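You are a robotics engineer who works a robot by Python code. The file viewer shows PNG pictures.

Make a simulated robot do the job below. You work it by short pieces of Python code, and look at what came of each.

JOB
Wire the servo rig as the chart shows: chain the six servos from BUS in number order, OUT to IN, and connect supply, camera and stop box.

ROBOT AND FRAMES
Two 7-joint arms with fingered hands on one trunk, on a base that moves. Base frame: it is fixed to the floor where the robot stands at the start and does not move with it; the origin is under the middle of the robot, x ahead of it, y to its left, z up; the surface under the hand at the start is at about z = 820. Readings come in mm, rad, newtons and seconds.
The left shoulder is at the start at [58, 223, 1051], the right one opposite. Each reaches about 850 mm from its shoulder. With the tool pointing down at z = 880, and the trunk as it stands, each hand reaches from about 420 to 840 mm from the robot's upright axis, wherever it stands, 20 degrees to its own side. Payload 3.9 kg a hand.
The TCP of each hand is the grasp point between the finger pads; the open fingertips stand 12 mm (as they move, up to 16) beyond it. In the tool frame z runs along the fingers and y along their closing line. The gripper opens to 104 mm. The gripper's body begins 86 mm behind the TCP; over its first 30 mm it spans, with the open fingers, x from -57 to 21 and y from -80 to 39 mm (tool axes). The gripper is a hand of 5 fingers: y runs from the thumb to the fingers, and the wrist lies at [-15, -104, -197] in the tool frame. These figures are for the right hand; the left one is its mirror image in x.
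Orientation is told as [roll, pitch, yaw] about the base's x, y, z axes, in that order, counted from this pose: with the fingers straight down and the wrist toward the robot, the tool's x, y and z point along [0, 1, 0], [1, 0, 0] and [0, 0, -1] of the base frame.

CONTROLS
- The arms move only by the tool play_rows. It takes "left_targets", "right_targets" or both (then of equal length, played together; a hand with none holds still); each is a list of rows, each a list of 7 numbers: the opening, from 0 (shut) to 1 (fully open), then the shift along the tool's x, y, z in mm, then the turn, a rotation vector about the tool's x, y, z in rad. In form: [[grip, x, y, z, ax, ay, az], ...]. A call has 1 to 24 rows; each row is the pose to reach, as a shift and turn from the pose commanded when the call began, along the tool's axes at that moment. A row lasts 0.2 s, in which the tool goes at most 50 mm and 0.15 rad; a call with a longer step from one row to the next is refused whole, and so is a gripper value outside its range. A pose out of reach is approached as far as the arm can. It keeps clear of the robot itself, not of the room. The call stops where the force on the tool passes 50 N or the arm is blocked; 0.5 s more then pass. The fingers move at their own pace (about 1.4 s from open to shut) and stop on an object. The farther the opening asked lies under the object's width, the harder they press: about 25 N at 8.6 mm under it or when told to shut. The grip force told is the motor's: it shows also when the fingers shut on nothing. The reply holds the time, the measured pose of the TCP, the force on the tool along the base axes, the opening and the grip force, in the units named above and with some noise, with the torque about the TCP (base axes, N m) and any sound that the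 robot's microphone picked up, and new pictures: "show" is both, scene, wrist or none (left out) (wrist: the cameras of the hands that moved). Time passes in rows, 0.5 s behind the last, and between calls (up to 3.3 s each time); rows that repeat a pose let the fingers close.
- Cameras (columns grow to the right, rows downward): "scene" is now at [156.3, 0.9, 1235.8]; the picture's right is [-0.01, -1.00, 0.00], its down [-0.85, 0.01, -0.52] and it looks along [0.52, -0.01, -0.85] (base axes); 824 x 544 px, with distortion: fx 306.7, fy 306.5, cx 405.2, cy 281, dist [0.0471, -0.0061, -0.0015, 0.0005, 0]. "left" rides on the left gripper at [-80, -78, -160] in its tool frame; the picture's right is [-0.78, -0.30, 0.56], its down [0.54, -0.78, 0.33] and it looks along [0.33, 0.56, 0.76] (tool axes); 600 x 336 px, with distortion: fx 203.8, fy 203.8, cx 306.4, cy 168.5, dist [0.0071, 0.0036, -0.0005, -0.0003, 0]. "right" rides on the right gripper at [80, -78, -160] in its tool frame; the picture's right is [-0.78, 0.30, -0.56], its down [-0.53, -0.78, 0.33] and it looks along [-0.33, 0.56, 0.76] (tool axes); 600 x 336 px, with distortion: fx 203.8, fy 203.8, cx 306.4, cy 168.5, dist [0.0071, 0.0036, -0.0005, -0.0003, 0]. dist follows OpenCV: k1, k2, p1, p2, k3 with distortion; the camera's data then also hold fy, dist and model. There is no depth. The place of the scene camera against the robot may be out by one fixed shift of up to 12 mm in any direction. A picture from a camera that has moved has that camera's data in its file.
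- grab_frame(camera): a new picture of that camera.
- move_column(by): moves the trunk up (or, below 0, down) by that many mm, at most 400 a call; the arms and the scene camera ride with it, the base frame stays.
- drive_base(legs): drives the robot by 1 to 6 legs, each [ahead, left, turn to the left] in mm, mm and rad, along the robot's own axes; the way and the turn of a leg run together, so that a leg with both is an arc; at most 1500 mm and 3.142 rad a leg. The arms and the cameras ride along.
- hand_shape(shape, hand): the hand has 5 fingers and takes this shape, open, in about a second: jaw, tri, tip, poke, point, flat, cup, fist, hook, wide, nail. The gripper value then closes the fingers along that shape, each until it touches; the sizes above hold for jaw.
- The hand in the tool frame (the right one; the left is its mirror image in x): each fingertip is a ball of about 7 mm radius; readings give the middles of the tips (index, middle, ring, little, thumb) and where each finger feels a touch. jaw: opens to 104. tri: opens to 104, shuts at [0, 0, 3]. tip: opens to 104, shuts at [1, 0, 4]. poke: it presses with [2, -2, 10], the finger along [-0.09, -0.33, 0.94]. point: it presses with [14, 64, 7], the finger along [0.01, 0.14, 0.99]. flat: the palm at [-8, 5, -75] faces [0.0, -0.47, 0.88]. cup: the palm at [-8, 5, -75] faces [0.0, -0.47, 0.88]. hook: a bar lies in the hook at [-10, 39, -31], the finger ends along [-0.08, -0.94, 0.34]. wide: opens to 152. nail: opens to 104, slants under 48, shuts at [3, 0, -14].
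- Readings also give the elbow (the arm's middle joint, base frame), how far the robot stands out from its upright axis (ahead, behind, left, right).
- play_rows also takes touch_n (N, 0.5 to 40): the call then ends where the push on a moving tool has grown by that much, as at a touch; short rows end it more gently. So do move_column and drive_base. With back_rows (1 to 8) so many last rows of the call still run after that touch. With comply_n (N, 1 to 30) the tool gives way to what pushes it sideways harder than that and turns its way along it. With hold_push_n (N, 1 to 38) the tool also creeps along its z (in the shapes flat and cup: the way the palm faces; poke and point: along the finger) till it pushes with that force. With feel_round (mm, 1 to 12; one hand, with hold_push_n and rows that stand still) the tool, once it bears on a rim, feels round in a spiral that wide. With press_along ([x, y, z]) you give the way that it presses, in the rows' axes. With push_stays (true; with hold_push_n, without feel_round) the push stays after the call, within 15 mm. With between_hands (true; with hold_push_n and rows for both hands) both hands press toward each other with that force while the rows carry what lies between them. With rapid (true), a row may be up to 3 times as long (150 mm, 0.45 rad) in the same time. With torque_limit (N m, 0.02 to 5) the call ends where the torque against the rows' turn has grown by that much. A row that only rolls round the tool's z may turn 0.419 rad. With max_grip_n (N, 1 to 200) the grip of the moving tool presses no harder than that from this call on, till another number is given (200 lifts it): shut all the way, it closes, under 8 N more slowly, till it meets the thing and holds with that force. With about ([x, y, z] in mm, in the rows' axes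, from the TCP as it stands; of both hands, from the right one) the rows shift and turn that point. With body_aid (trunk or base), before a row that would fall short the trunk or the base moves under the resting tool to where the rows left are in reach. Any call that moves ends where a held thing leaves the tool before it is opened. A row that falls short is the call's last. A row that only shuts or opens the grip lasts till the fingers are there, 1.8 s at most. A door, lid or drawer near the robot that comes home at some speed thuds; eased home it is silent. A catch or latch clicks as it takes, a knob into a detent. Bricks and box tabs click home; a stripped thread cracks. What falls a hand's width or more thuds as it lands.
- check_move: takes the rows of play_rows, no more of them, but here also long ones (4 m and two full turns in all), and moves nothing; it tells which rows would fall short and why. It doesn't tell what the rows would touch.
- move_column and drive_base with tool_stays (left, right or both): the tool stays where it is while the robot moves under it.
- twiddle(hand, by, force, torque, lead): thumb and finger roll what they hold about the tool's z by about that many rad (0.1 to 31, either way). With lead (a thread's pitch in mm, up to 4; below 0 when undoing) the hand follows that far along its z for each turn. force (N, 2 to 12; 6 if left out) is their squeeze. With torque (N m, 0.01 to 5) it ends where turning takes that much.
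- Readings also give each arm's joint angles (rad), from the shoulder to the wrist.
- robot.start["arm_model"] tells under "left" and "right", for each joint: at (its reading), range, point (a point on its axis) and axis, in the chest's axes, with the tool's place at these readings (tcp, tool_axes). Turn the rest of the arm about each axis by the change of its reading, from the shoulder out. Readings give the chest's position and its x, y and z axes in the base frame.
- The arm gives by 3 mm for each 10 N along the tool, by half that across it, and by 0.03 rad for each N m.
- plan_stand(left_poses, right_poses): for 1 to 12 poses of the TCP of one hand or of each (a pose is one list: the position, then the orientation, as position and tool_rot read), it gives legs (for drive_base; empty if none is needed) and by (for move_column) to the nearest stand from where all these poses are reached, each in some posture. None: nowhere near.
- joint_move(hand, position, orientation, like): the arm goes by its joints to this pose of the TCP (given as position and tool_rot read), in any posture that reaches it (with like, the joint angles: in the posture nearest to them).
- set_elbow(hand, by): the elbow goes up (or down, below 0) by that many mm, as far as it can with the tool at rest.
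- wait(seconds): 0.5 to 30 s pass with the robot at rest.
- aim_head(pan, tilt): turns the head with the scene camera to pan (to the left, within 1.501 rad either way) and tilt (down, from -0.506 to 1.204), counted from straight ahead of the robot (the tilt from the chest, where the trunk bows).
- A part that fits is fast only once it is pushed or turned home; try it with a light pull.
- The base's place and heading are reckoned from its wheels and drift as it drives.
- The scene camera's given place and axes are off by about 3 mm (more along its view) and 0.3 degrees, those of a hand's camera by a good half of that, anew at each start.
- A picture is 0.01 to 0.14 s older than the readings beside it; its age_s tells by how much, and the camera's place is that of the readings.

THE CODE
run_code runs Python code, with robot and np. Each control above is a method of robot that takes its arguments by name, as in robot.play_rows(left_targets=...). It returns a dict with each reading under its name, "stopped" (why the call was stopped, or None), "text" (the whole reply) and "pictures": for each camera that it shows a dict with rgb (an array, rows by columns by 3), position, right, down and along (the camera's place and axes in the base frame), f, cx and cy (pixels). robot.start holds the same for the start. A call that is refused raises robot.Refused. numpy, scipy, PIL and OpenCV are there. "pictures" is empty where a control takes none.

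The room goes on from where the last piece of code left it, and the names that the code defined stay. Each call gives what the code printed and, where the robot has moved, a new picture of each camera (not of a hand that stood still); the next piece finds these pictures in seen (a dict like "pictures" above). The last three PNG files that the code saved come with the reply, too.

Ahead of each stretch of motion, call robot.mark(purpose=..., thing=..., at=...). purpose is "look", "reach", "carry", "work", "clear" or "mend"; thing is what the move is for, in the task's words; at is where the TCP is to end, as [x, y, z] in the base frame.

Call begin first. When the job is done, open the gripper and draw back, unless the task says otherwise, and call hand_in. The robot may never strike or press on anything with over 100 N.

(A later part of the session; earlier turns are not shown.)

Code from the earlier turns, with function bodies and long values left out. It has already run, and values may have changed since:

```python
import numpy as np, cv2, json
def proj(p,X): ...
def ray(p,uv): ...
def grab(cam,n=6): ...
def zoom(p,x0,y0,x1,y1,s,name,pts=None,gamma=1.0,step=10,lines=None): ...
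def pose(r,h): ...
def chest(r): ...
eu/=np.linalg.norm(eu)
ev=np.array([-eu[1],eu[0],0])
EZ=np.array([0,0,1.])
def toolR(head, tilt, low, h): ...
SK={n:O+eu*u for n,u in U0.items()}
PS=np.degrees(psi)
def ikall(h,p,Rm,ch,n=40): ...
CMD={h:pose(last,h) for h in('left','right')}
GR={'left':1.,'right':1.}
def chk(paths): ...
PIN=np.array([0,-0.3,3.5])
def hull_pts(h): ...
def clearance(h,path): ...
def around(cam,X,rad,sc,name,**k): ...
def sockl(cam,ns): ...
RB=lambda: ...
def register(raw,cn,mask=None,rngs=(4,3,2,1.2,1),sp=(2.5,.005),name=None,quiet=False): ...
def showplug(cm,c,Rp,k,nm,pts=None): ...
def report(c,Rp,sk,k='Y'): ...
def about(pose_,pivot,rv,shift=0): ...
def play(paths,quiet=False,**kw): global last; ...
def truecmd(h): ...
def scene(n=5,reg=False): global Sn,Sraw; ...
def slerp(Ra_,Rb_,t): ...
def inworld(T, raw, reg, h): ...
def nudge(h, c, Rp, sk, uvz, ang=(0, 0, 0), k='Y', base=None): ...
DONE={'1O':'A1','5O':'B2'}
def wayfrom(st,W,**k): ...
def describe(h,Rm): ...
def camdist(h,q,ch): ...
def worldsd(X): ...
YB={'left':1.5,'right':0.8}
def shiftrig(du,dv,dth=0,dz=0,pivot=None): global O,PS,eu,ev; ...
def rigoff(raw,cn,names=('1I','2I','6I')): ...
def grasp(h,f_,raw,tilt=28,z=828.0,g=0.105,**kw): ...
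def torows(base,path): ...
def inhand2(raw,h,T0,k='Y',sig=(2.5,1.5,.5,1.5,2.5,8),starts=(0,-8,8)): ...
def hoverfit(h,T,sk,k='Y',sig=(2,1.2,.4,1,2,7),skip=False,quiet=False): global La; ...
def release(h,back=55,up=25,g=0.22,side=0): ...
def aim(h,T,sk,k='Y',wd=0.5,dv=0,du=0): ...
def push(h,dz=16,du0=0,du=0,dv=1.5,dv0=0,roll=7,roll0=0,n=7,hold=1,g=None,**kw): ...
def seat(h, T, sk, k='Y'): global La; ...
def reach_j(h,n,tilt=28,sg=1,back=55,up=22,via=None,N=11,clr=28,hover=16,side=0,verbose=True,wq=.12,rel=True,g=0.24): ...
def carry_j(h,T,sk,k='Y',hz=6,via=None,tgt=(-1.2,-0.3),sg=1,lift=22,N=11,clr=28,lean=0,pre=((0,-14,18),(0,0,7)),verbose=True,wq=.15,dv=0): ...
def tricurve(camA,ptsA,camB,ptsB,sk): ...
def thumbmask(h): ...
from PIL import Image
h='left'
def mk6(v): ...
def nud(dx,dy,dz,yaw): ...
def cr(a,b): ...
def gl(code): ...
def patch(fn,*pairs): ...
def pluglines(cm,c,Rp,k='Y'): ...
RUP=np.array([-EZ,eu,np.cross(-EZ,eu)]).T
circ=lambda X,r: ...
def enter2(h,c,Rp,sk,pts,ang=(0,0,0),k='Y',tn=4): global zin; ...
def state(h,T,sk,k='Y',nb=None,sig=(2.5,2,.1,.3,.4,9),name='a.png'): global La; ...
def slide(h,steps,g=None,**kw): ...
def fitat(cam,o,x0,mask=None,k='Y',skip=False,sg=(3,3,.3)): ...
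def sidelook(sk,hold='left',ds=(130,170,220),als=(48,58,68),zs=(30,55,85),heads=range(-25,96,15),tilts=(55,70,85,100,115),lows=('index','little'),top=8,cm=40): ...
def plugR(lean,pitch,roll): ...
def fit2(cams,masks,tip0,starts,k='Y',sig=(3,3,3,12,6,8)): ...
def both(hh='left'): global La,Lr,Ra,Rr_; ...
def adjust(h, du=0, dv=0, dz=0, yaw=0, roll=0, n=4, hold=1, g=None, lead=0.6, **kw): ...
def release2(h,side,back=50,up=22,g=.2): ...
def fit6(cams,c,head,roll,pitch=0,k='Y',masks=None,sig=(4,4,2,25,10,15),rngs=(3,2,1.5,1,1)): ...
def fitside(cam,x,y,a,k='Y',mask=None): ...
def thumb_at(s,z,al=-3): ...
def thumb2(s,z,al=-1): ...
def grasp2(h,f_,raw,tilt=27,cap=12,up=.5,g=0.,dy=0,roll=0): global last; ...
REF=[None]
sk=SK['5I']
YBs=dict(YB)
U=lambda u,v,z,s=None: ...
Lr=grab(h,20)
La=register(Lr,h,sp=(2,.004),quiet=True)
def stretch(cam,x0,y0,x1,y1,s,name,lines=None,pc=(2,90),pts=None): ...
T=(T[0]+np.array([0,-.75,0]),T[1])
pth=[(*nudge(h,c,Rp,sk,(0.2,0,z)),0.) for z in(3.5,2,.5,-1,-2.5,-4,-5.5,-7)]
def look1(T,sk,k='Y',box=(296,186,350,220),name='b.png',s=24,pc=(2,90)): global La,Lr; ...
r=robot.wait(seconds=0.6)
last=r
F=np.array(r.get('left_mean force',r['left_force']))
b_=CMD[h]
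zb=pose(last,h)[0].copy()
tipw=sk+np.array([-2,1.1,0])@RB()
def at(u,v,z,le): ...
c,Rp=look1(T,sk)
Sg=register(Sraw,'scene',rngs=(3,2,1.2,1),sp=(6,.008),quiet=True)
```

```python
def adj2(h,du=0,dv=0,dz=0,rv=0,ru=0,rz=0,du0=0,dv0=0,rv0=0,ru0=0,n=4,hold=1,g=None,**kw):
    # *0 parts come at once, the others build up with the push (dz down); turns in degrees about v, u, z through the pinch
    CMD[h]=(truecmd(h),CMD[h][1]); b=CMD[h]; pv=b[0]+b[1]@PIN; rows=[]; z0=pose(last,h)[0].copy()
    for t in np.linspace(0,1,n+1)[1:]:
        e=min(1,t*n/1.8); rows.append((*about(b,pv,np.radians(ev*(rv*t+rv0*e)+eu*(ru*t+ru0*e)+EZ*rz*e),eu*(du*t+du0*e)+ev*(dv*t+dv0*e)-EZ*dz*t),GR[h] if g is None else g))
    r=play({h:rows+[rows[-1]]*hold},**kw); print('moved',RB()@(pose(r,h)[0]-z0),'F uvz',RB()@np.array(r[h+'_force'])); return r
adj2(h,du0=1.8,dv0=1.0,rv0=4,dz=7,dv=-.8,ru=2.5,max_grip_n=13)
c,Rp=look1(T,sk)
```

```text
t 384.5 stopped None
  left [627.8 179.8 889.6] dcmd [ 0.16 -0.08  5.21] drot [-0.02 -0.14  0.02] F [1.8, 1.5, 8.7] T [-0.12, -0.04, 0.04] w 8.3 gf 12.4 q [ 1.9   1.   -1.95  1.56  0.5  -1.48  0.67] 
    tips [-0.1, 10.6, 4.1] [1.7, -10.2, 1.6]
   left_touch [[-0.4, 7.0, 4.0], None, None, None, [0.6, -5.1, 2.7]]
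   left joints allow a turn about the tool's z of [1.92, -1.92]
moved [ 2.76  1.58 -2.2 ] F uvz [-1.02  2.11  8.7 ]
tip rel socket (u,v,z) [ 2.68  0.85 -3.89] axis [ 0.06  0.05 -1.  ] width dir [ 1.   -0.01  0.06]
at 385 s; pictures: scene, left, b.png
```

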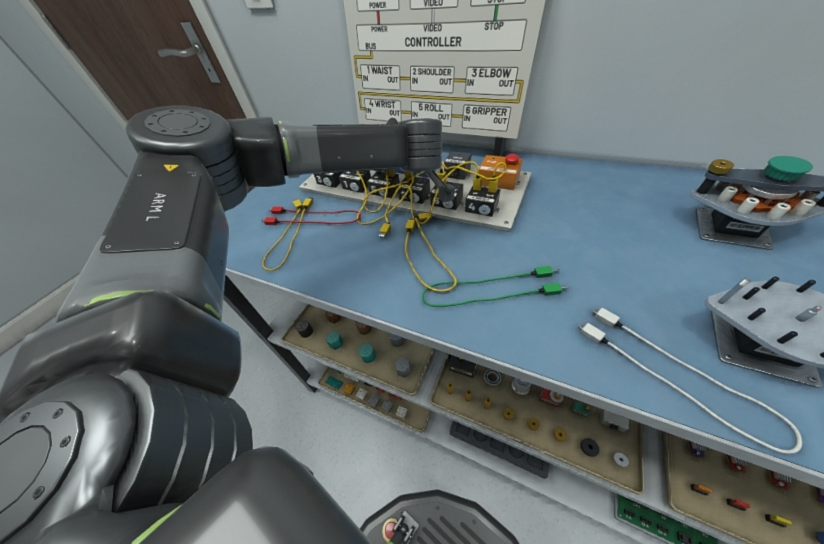

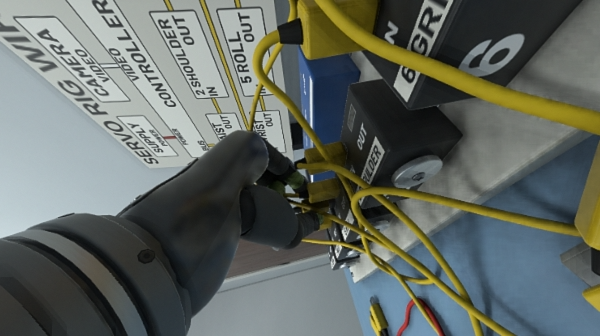

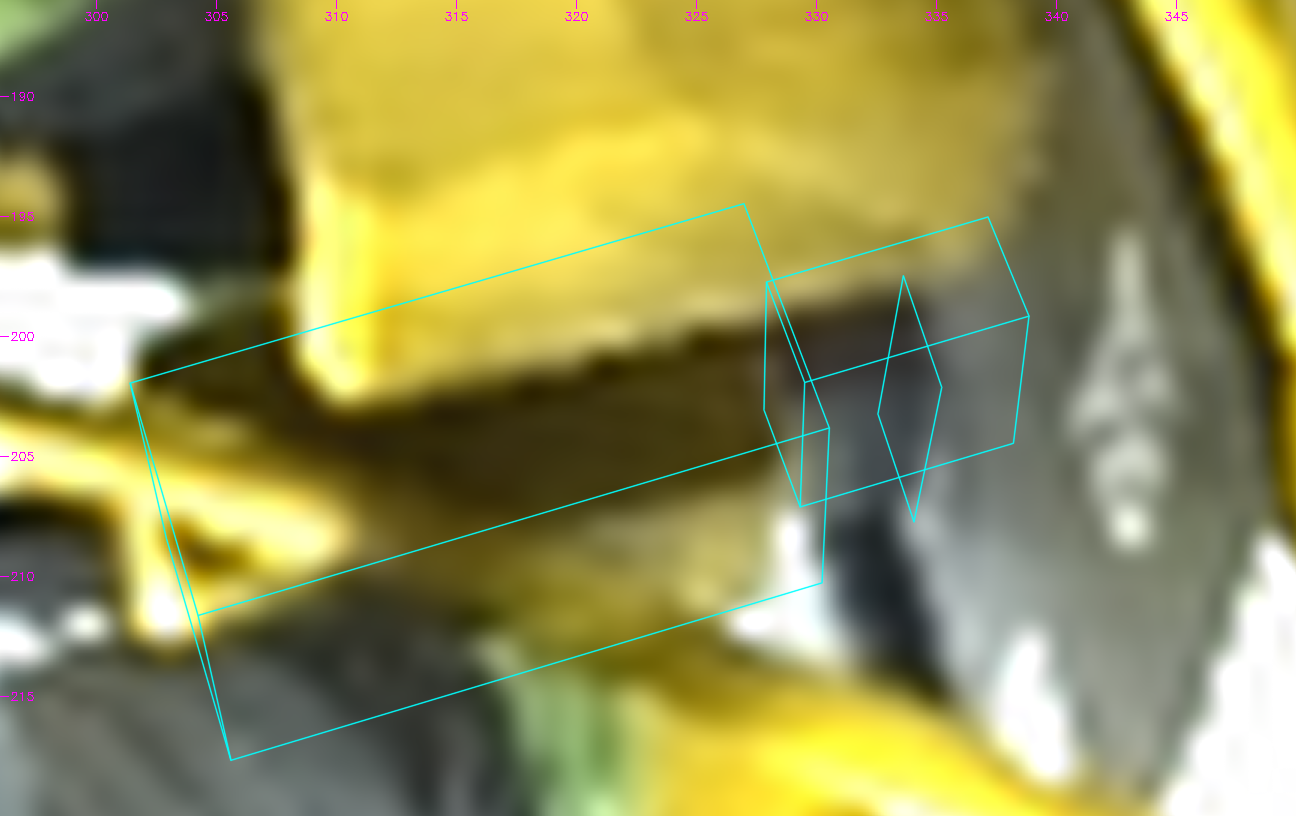

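```python
adj2(h,du0=-.6,dv0=.4,rv=-2,dz=8,dv=-.6,ru=2.5,max_grip_n=14)
c,Rp=look1(T,sk); zoom(La,255,150,355,240,11,'a.png',gamma=.5);
```

```text
t 385.6 stopped None
  left [627.7 178.4 885.2] dcmd [ 0.69 -2.61  8.94] drot [-0.07 -0.35  0.11] F [2.0, 0.0, 14.6] T [-0.11, -0.02, 0.07] w 7.7 gf 14.5 q [ 1.89  1.02 -1.93  1.58  0.47 -1.46  0.73] 
    tips [-0.8, 12.2, 4.8] [3.1, -7.6, 2.6]
   left_touch [[0.3, 7.1, 4.4], None, None, None, [3.1, -2.7, 1.9]]
   left joints allow a turn about the tool's z of [1.92, -1.92]
moved [ 1.33 -0.43 -4.4 ] F uvz [ 0.48  1.94 14.6 ]
tip rel socket (u,v,z) [ 5.09  2.09 -8.43] axis [ 0.09  0.09 -0.99] width dir [ 1.   -0.01  0.09]
at 386 s; pictures: scene, left, b.png, a.png
```

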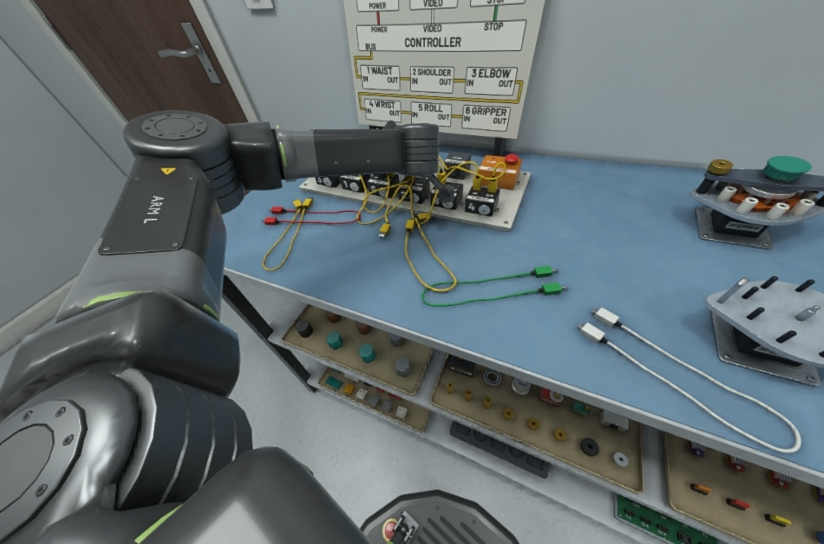

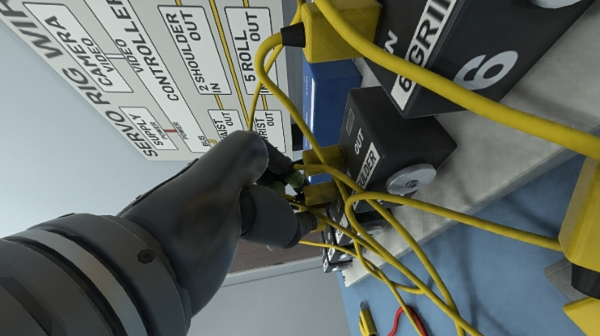

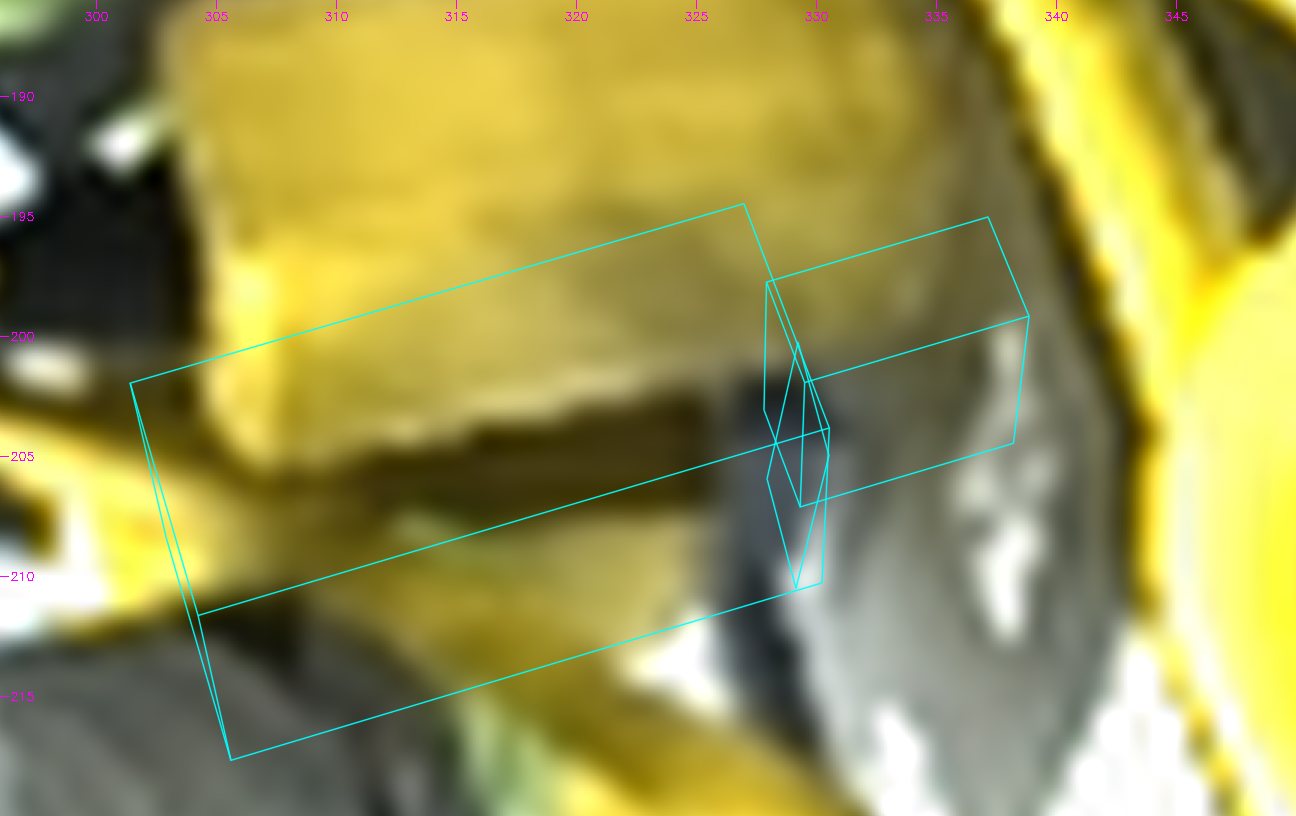

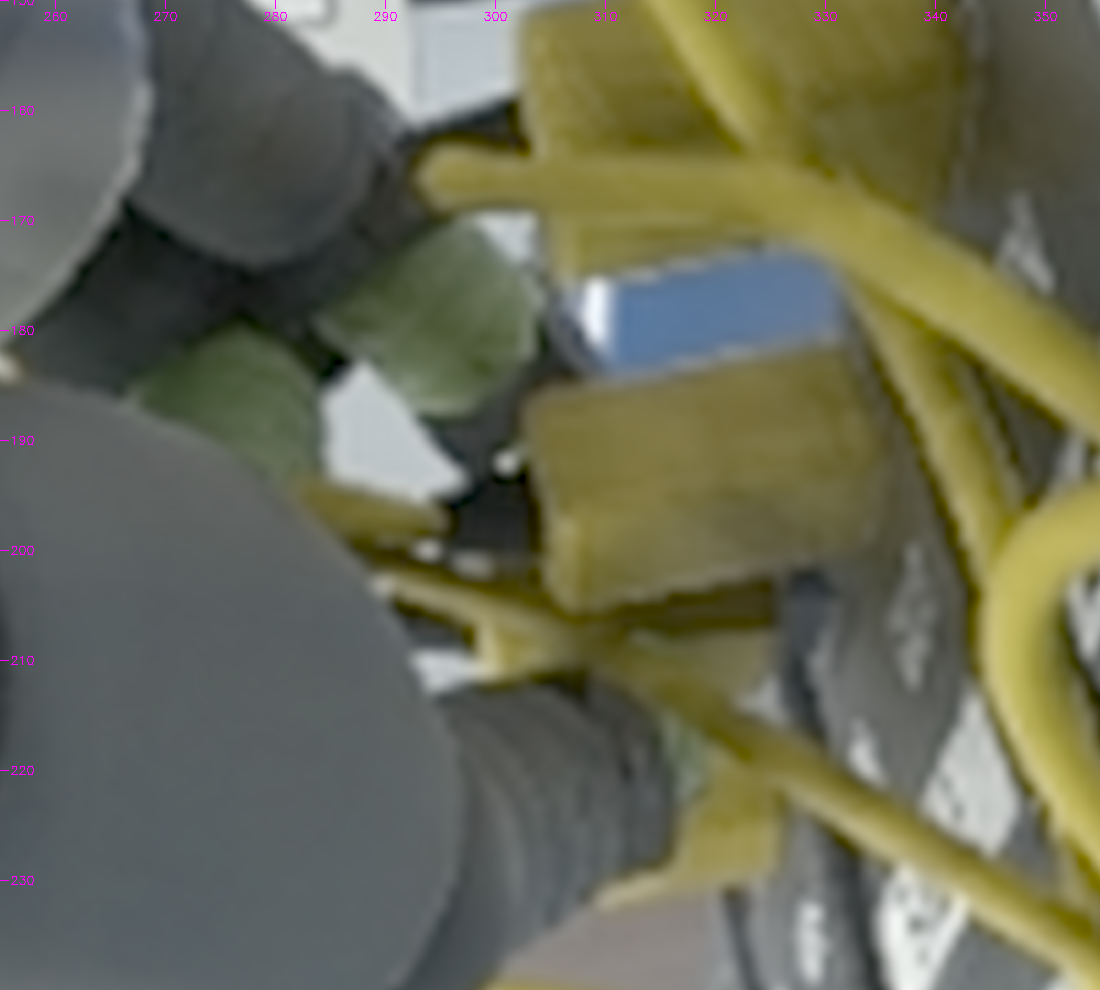

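```python
adj2(h,du0=-1.5,du=-1.2,dv0=-.5,rv=1,dz=2.5,ru=.5,n=4)
c,Rp=look1(T,sk)
```

```text
t 386.7 stopped None
  left [627.2 178.3 882.3] dcmd [ 1.45 -4.76  7.93] drot [-0.27 -0.65 -0.09] F [2.2, -2.3, 15.3] T [-0.12, -0.02, 0.05] w 7.7 gf 13.8 q [ 1.88  1.02 -1.94  1.58  0.45 -1.46  0.74] 
    tips [-0.8, 12.2, 4.8] [3.1, -7.6, 2.6]
   left_touch [[-0.2, 7.8, 4.0], None, None, None, [2.4, -3.5, 1.8]]
   left joints allow a turn about the tool's z of [1.92, -1.92]
moved [-0.02 -0.51 -2.9 ] F uvz [ 2.76  1.58 15.3 ]
tip rel socket (u,v,z) [  4.18   1.96 -10.22] axis [ 0.08  0.11 -0.99] width dir [ 1.   -0.01  0.08]
at 387 s; pictures: scene, b.png
```

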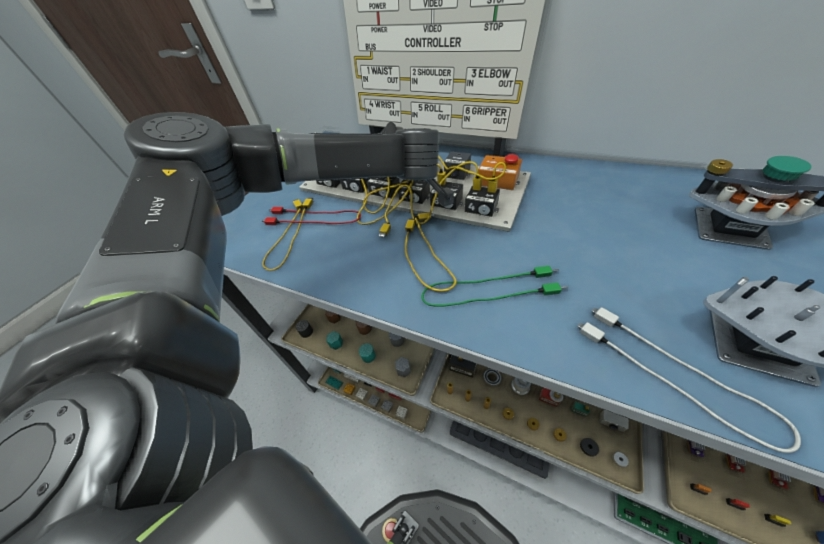

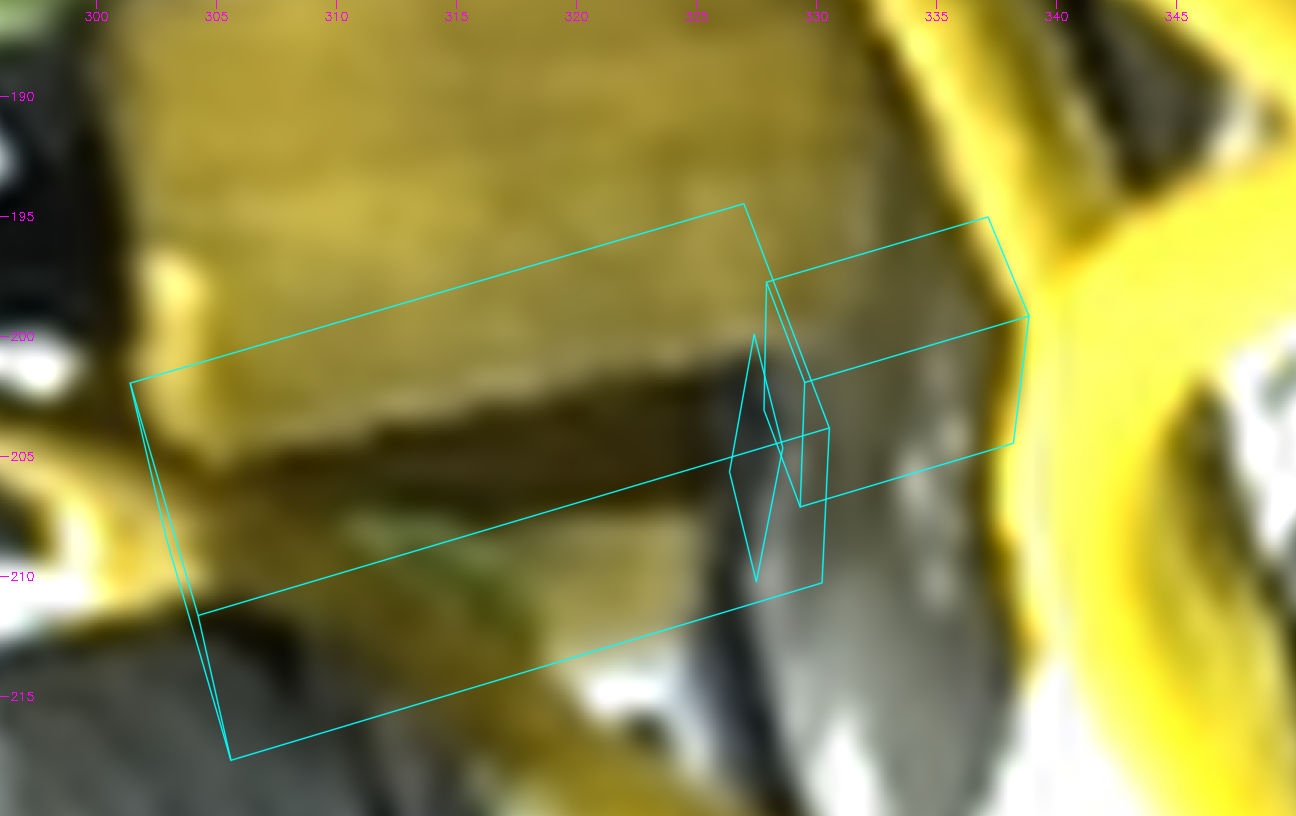

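```python
adj2(h,du0=.5,dv=-.3,dz=4,ru=.8,n=3)
c,Rp=look1(T,sk)
```

```text
t 387.6 stopped None
  left [627.3 179.  880.4] dcmd [ 1.86 -3.47 10.25] drot [-0.12 -0.32 -0.24] F [1.1, -2.1, 15.9] T [-0.17, -0.08, 0.05] w 7.7 gf 13.9 q [ 1.87  1.03 -1.94  1.59  0.43 -1.46  0.75] 
    tips [-0.8, 12.2, 4.8] [3.1, -7.6, 2.6]
   left_touch [[0.0, 7.4, 3.9], None, None, None, [3.1, -3.0, 1.6]]
   left joints allow a turn about the tool's z of [2.094, -1.92]
   heard snap
moved [-0.66  0.27 -1.9 ] F uvz [ 2.3   0.56 15.9 ]
tip rel socket (u,v,z) [  3.94   1.7  -12.51] axis [ 0.08  0.11 -0.99] width dir [ 1.   -0.02  0.07]
at 388 s; pictures: scene, b.png
```

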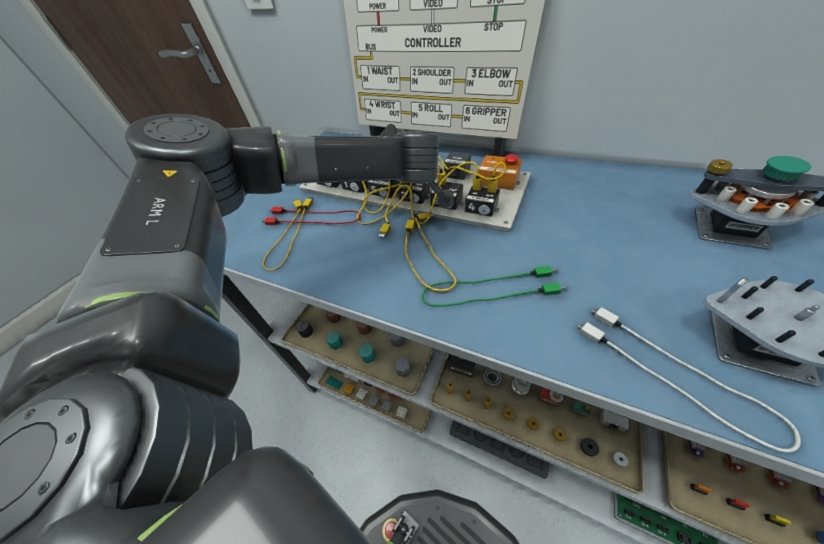

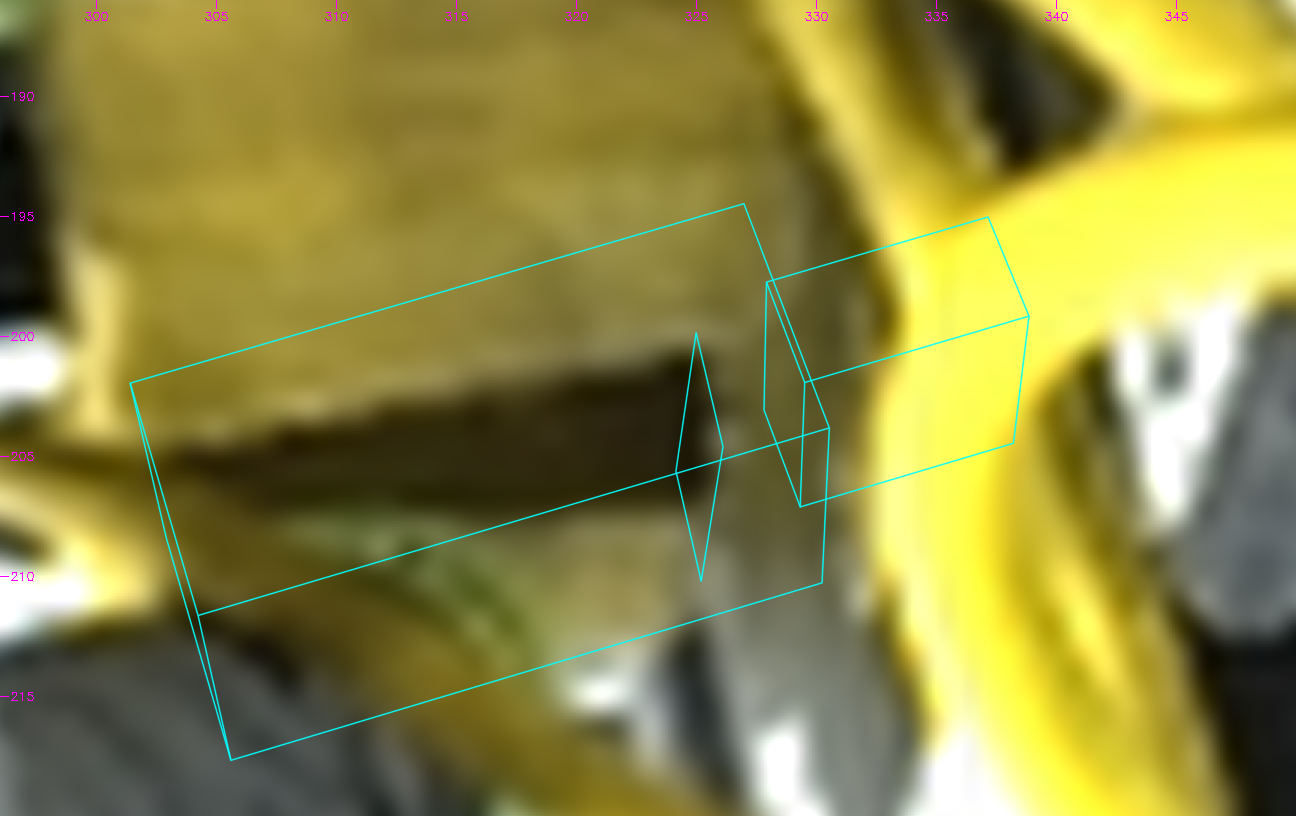

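```python
DONE['5I']='F2'; REF[0]=None; YB['left']=YBs['left']
CMD[h]=(truecmd(h),CMD[h][1]); pm=pose(last,h)[0]; e=CMD[h][0]-pm; Rm=CMD[h][1]; q=pm+EZ*3.5-eu*1.5+ev*1
rel_=[(pm+e*[.8,.8,.45],Rm,0.),(pm+e*[.4,.4,0]+EZ*1.5,Rm,.12),(q,Rm,.2),(q+EZ*4,Rm,.22)]
R2=toolR(PS+80,50,'index',h)
pl=rel_+wayfrom(rel_[-1],[(q+EZ*42+eu*10,Rm,.24),(q+EZ*70-ev*45+eu*12,slerp(Rm,R2,.5),.24),(q+EZ*85-ev*100+eu*0,R2,.24)],v=22,w=.1,rnd=15); clearance(h,pl)
r_=chk({h:pl})
if 'every row' in r_['text']:
    robot.mark(purpose='clear',thing='yellow lead plug in servo 5 IN',at=pl[-1][0].tolist())
    play({h:pl})
    scene(8); zoom(Sraw,250,130,510,300,6,'c.png',gamma=.7,step=20)
    Lr=grab(h,6); La=register(Lr,h,sp=(3,.005)); Image.fromarray(Lr['rgb']).resize((1500,840),Image.LANCZOS).save('b.png')
```

```text
min clearance [ 43. 110.  94.  69.  54.  42.  90.  22.  41.  17. 102.  89.]
13 rows: every row is in reach
left fingertips at the last pose, as now bent (base frame): [[543.0, 160.0, 966.0], [532.0, 116.0, 1014.0], [529.0, 122.0, 1031.0], [528.0, 127.0, 1042.0], [523.0, 160.0, 971.0]]
t 390.6 stopped None
  left [529.2 157.  968.8] dcmd [-1.66  0.42 -0.1 ] drot [ 0.08 -0.11 -0.18] F [0.5, 1.4, 0.3] T [-0.02, 0.03, 0.01] w 24.7 gf 0.1 q [ 2.16  1.34 -1.84  2.03  0.68 -1.58  0.38] 
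    tips [-1.4, 19.0, 4.1] [0.1, -19.7, 2.6]
   left joints allow a turn about the tool's z of [2.618, -0.873]
   heard pop
register left N 269 med 0.119 shift(u,v,z) [ 1.14 -0.07 -0.6 ] turn mrad [ 0.37 -0.9   0.55]
at 391 s; pictures: scene, left, c.png, b.png
```

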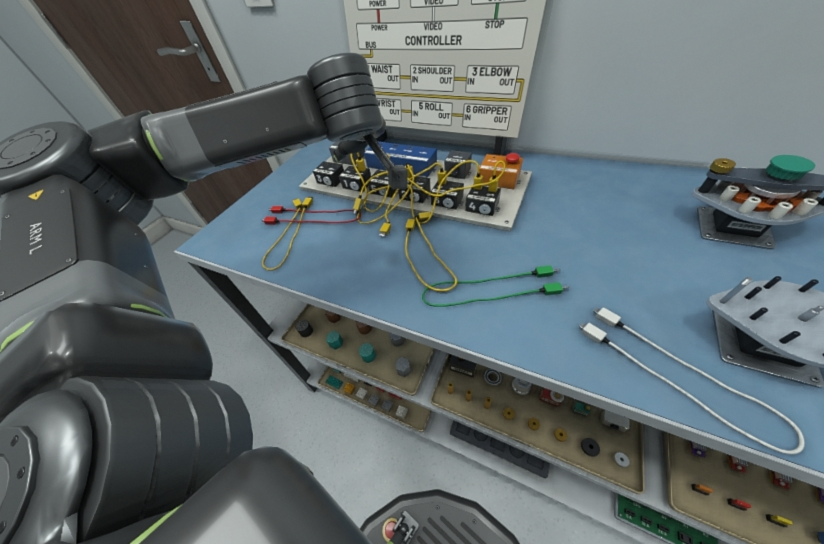

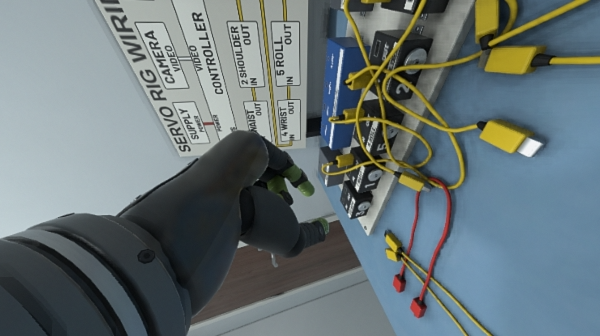

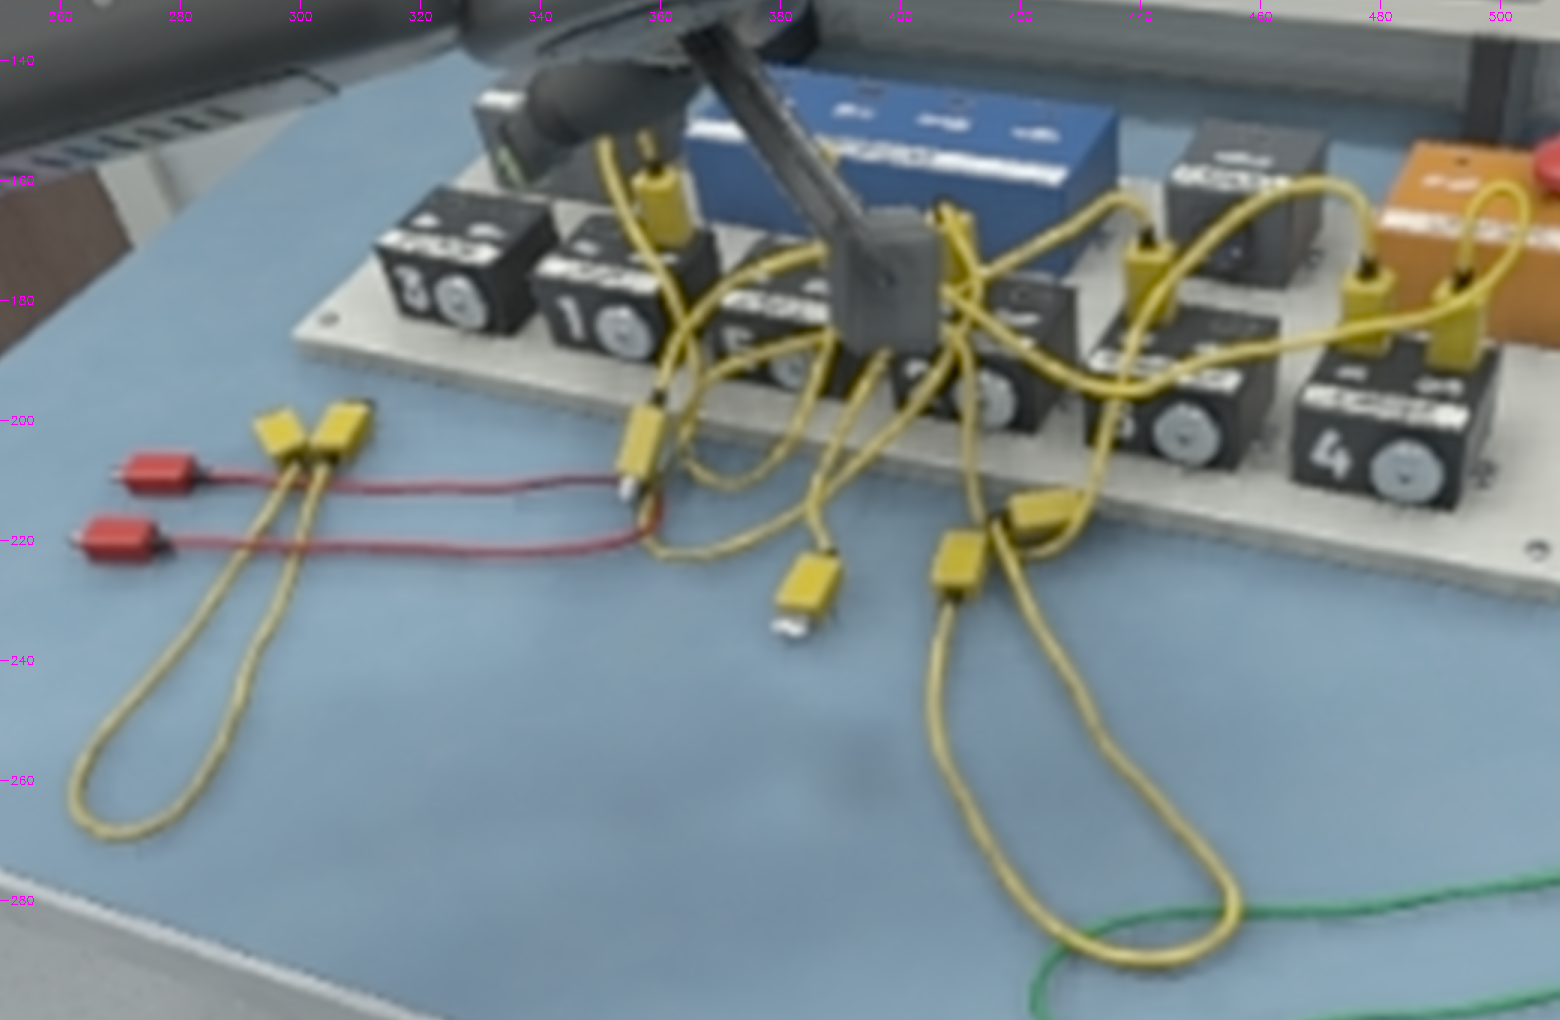

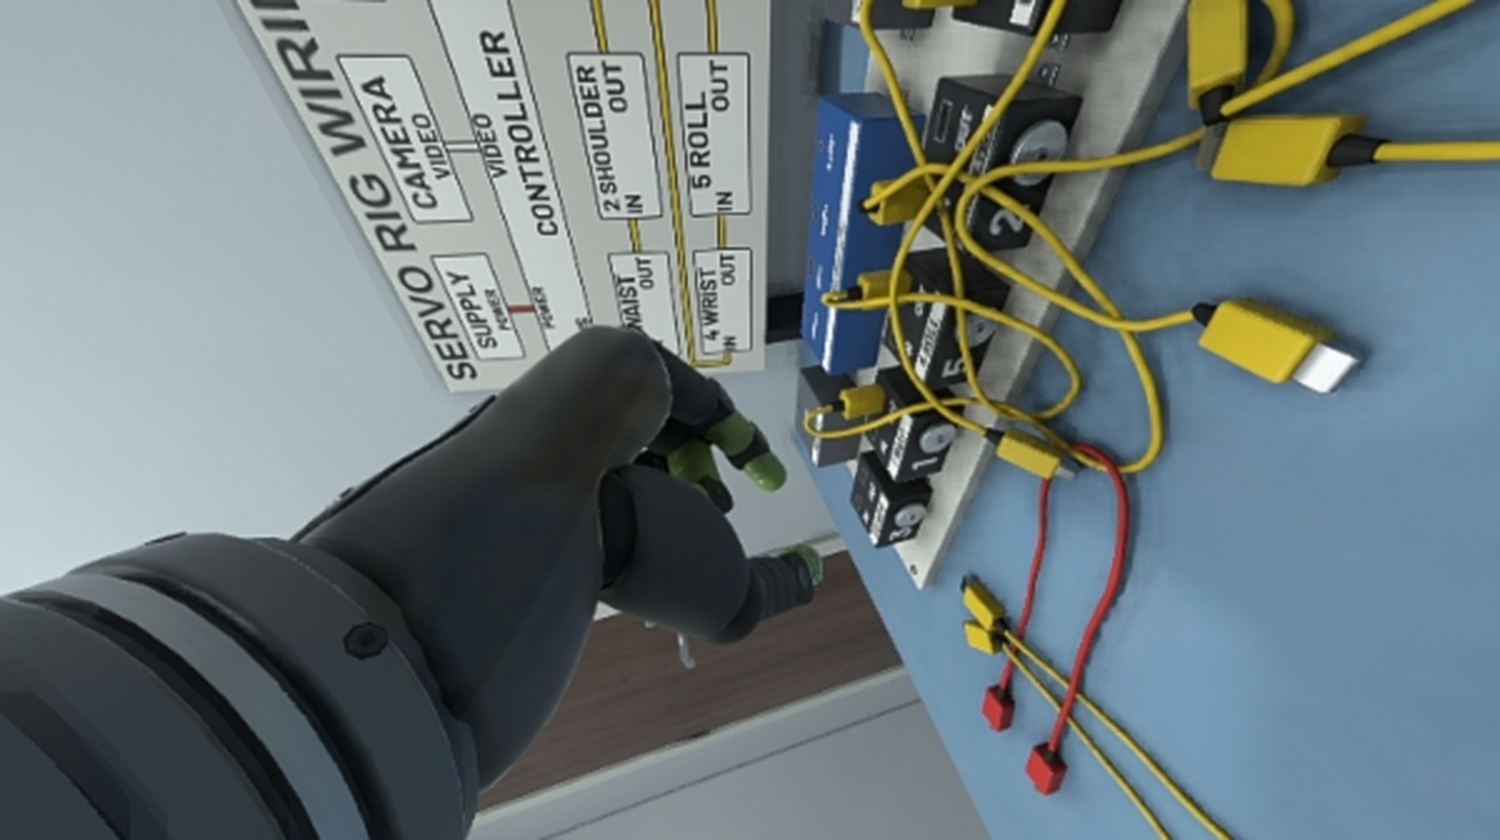

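```python
del DONE['5I']
Sg=register(Sraw,'scene',rngs=(4,3,2,1.2,1),sp=(6,.008))
def tri(camA,a,camB,b):
    da=np.ravel(ray(camA,a)); db=np.ravel(ray(camB,b)); s=np.linalg.lstsq(np.c_[da,-db],camB['position']-camA['position'],rcond=None)[0]
    X1,X2=camA['position']+s[0]*da,camB['position']+s[1]*db; return (X1+X2)/2,np.linalg.norm(X1-X2)
for nm,a,b in(('F2 c',(412,182),(356.5,203.5)),('F2 tip',(429.5,188.5),(354,212.5)),('E1 c',(504,135.5),(384.5,227.5)),('E1 tip',(540,151),(381,235.5)),('D1',(510,60),(409.5,224)),('D2',(487,18),(424,215))):
    print(nm,*tri(La,a,Sg,b))
around(La,tri(La,(412,182),Sg,(356.5,203.5))[0],30,15,'a.png',gamma=.6); zoom(Sg,340,185,375,225,25,'b.png',gamma=.6)
L_=[]
for n in('1O','5O','2I','6I','4I','4O'): L_+=pluglines(Sg,SK[n]+EZ*12,RUP)[:9]
zoom(Sg,345,148,510,198,10,'c.png',gamma=.7,lines=[proj(Sg,SK[n]+EZ*24.6+np.array([[-7.6,-5,0],[7.6,-5,0],[7.6,5,0],[-7.6,5,0],[-7.6,-5,0]])@RB()) for n in('1O','5O','2I','6I','4I','4O')]);
```

```text
register scene N 205 med 0.10149999999999999 shift(u,v,z) [-1.1  -0.12  0.67] turn mrad [0.85 0.17 1.72]
F2 c [533.64 169.56 845.88] 1.8671395257049082
F2 tip [521.22 170.38 829.71] 1.916804166573691
E1 c [517.67  76.86 832.16] 0.7095660739359806
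E1 tip [497.52  70.32 828.92] 0.5695300964145399
D1 [555.98  41.73 829.42] 0.32262861599354814
D2 [586.97  27.76 836.49] 1.5060075080505009
at 391 s; pictures: a.png, b.png, c.png
```

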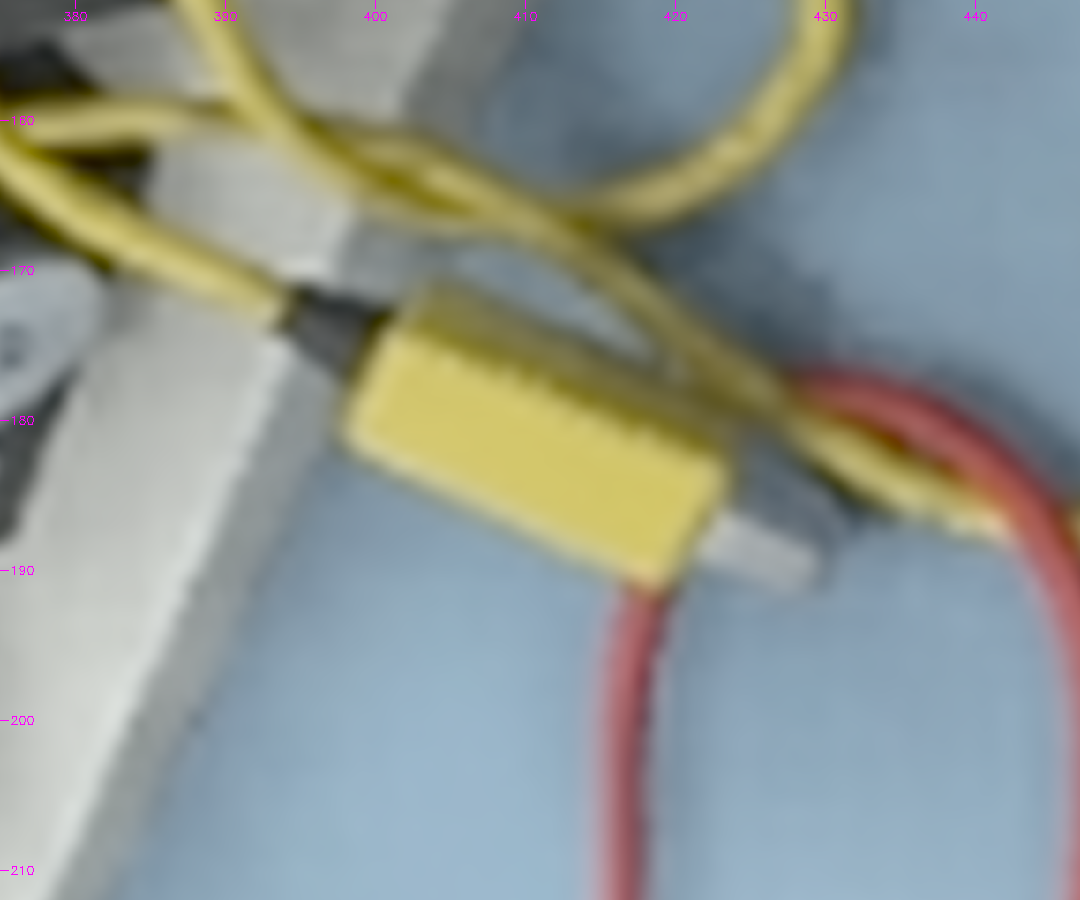

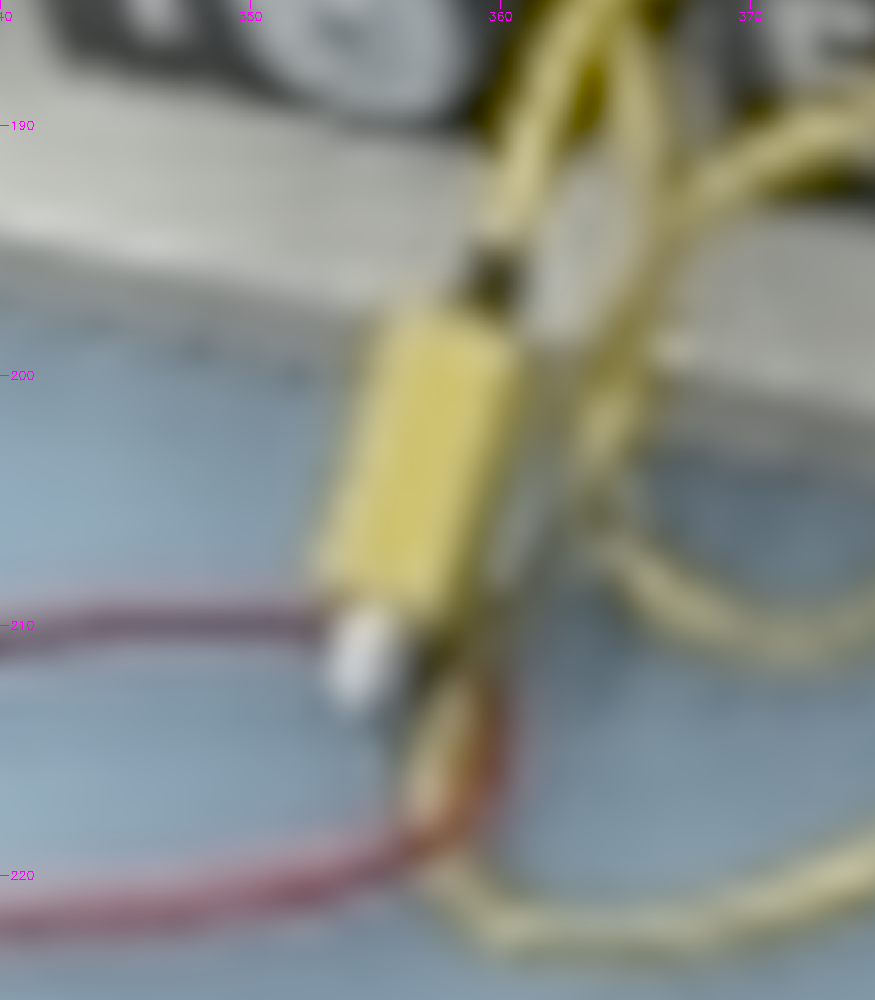

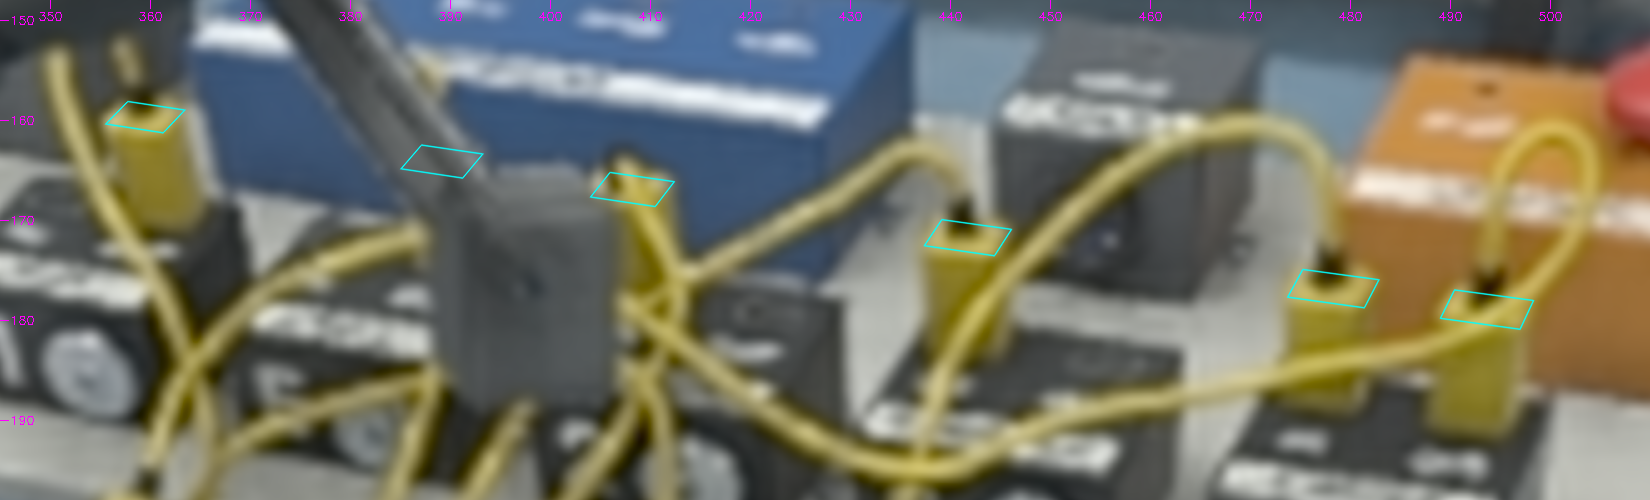

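```python
for pi in(35,50):
    cF,RF=fit6([Sg,La],[532,169,840],180,90,pitch=pi,sig=(4,4,4,15,15,15))
showplug(Sg,cF,RF,'Y','a.png'); showplug(La,cF,RF,'Y','b.png')
def gripR(Rp,phi,h,across='T',hint=None):
    # tool axes for a pinch across the thickness (T) or width (W); the nose lies phi from the fingers, on the index side
    a=Rp[:,0]; y=Rp[:,2 if across=='T' else 1]*1; y=y*np.sign(y@hint); s_=1 if h=='left' else -1; p=np.radians(phi)
    for sg in(1,-1):
        z=a*np.cos(p)+np.cross(y,a)*np.sin(p)*sg; x=np.cross(y,z)
        if a@x*s_<0: return np.array([x,y,z]).T
ch=chest(last); q0=np.array(last['left_joint angles']); print(q0); Hh,rr=hull_pts(h)
for phi in(45,52,60):
    Rg=gripR(RF,phi,h,hint=np.array([0,-1,0.])); pg=cF-RF[:,0]*4.5-Rg@PIN; print(phi,describe(h,Rg),pg,(worldsd(pg+Hh@Rg.T)-rr).round())
    S_=[x for x in ikall(h,pg,Rg,ch,80) if x[2][2]>960 and x[0][1]<2.1 and x[0][5]<0]; S_.sort(key=lambda x:x[2][2])
    for x in S_[::max(1,len(S_)//3)]: print('   ',x[0],round(x[1],2),x[2].round(),round(camdist(h,x[0],ch)))
```

```text
[532.39 170.36 838.7 ] head,pitch,roll [173.98  51.35  59.54] [15, 40]
[531.64 168.63 840.43] head,pitch,roll [-174.52   44.56   70.84] [13, 36]
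[ 2.16  1.34 -1.84  2.03  0.68 -1.58  0.38]
45 nose head -168 elev  -28 | z head  104 tilt   13 | y head  -70 elev -13 [535.13 167.87 846.92] [161. 127.  80.   0.  10.  26.  29.  44.  73.  54.  56. 162.]
    [ 1.13  1.05 -0.42  1.11  1.43 -1.84 -1.33] 0.16 [252. 145. 965.] 26
    [ 1.83  1.23 -1.66  1.11  2.   -1.48 -1.38] 0.53 [ 230.  167. 1059.] 53
    [-0.89  1.98  0.81  1.11  2.29 -1.33 -1.48] 0.26 [ 234.  160. 1107.] 64
52 nose head -170 elev  -35 | z head   77 tilt   15 | y head  -70 elev -13 [534.73 167.74 846.89] [150. 139.  92.   7.  13.  29.  40.  42.  80.  60.  68. 163.]
    [ 1.    1.11 -0.36  1.25  1.48 -1.73 -1.34] 0.28 [225. 157. 961.] 35
    [ 1.84  1.31 -1.66  1.25  1.96 -1.37 -1.39] 0.64 [ 204.  177. 1057.] 63
    [-0.79  1.9   0.75  1.25  2.22 -1.21 -1.49] 0.37 [ 208.  171. 1106.] 74
60 nose head -173 elev  -42 | z head   58 tilt   20 | y head  -70 elev -13 [534.27 167.6  846.79] [135. 152. 105.  15.  18.  33.  52.  40.  78.  61.  82. 153.]
    [ 0.84  1.21 -0.29  1.4   1.54 -1.56 -1.37] 0.44 [192. 170. 965.] 49
    [ 1.84  1.4  -1.66  1.4   1.92 -1.24 -1.42] 0.77 [ 175.  185. 1055.] 74
    [ 2.46  1.34 -2.44  1.4   2.12 -1.1  -1.49] 0.13 [ 178.  181. 1096.] 82
    [ 2.5   0.44  2.5   1.4  -2.3  -1.   -2.62] 0.06 [ 323.   17. 1237.] 104
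at 391 s; pictures: a.png, b.png
```

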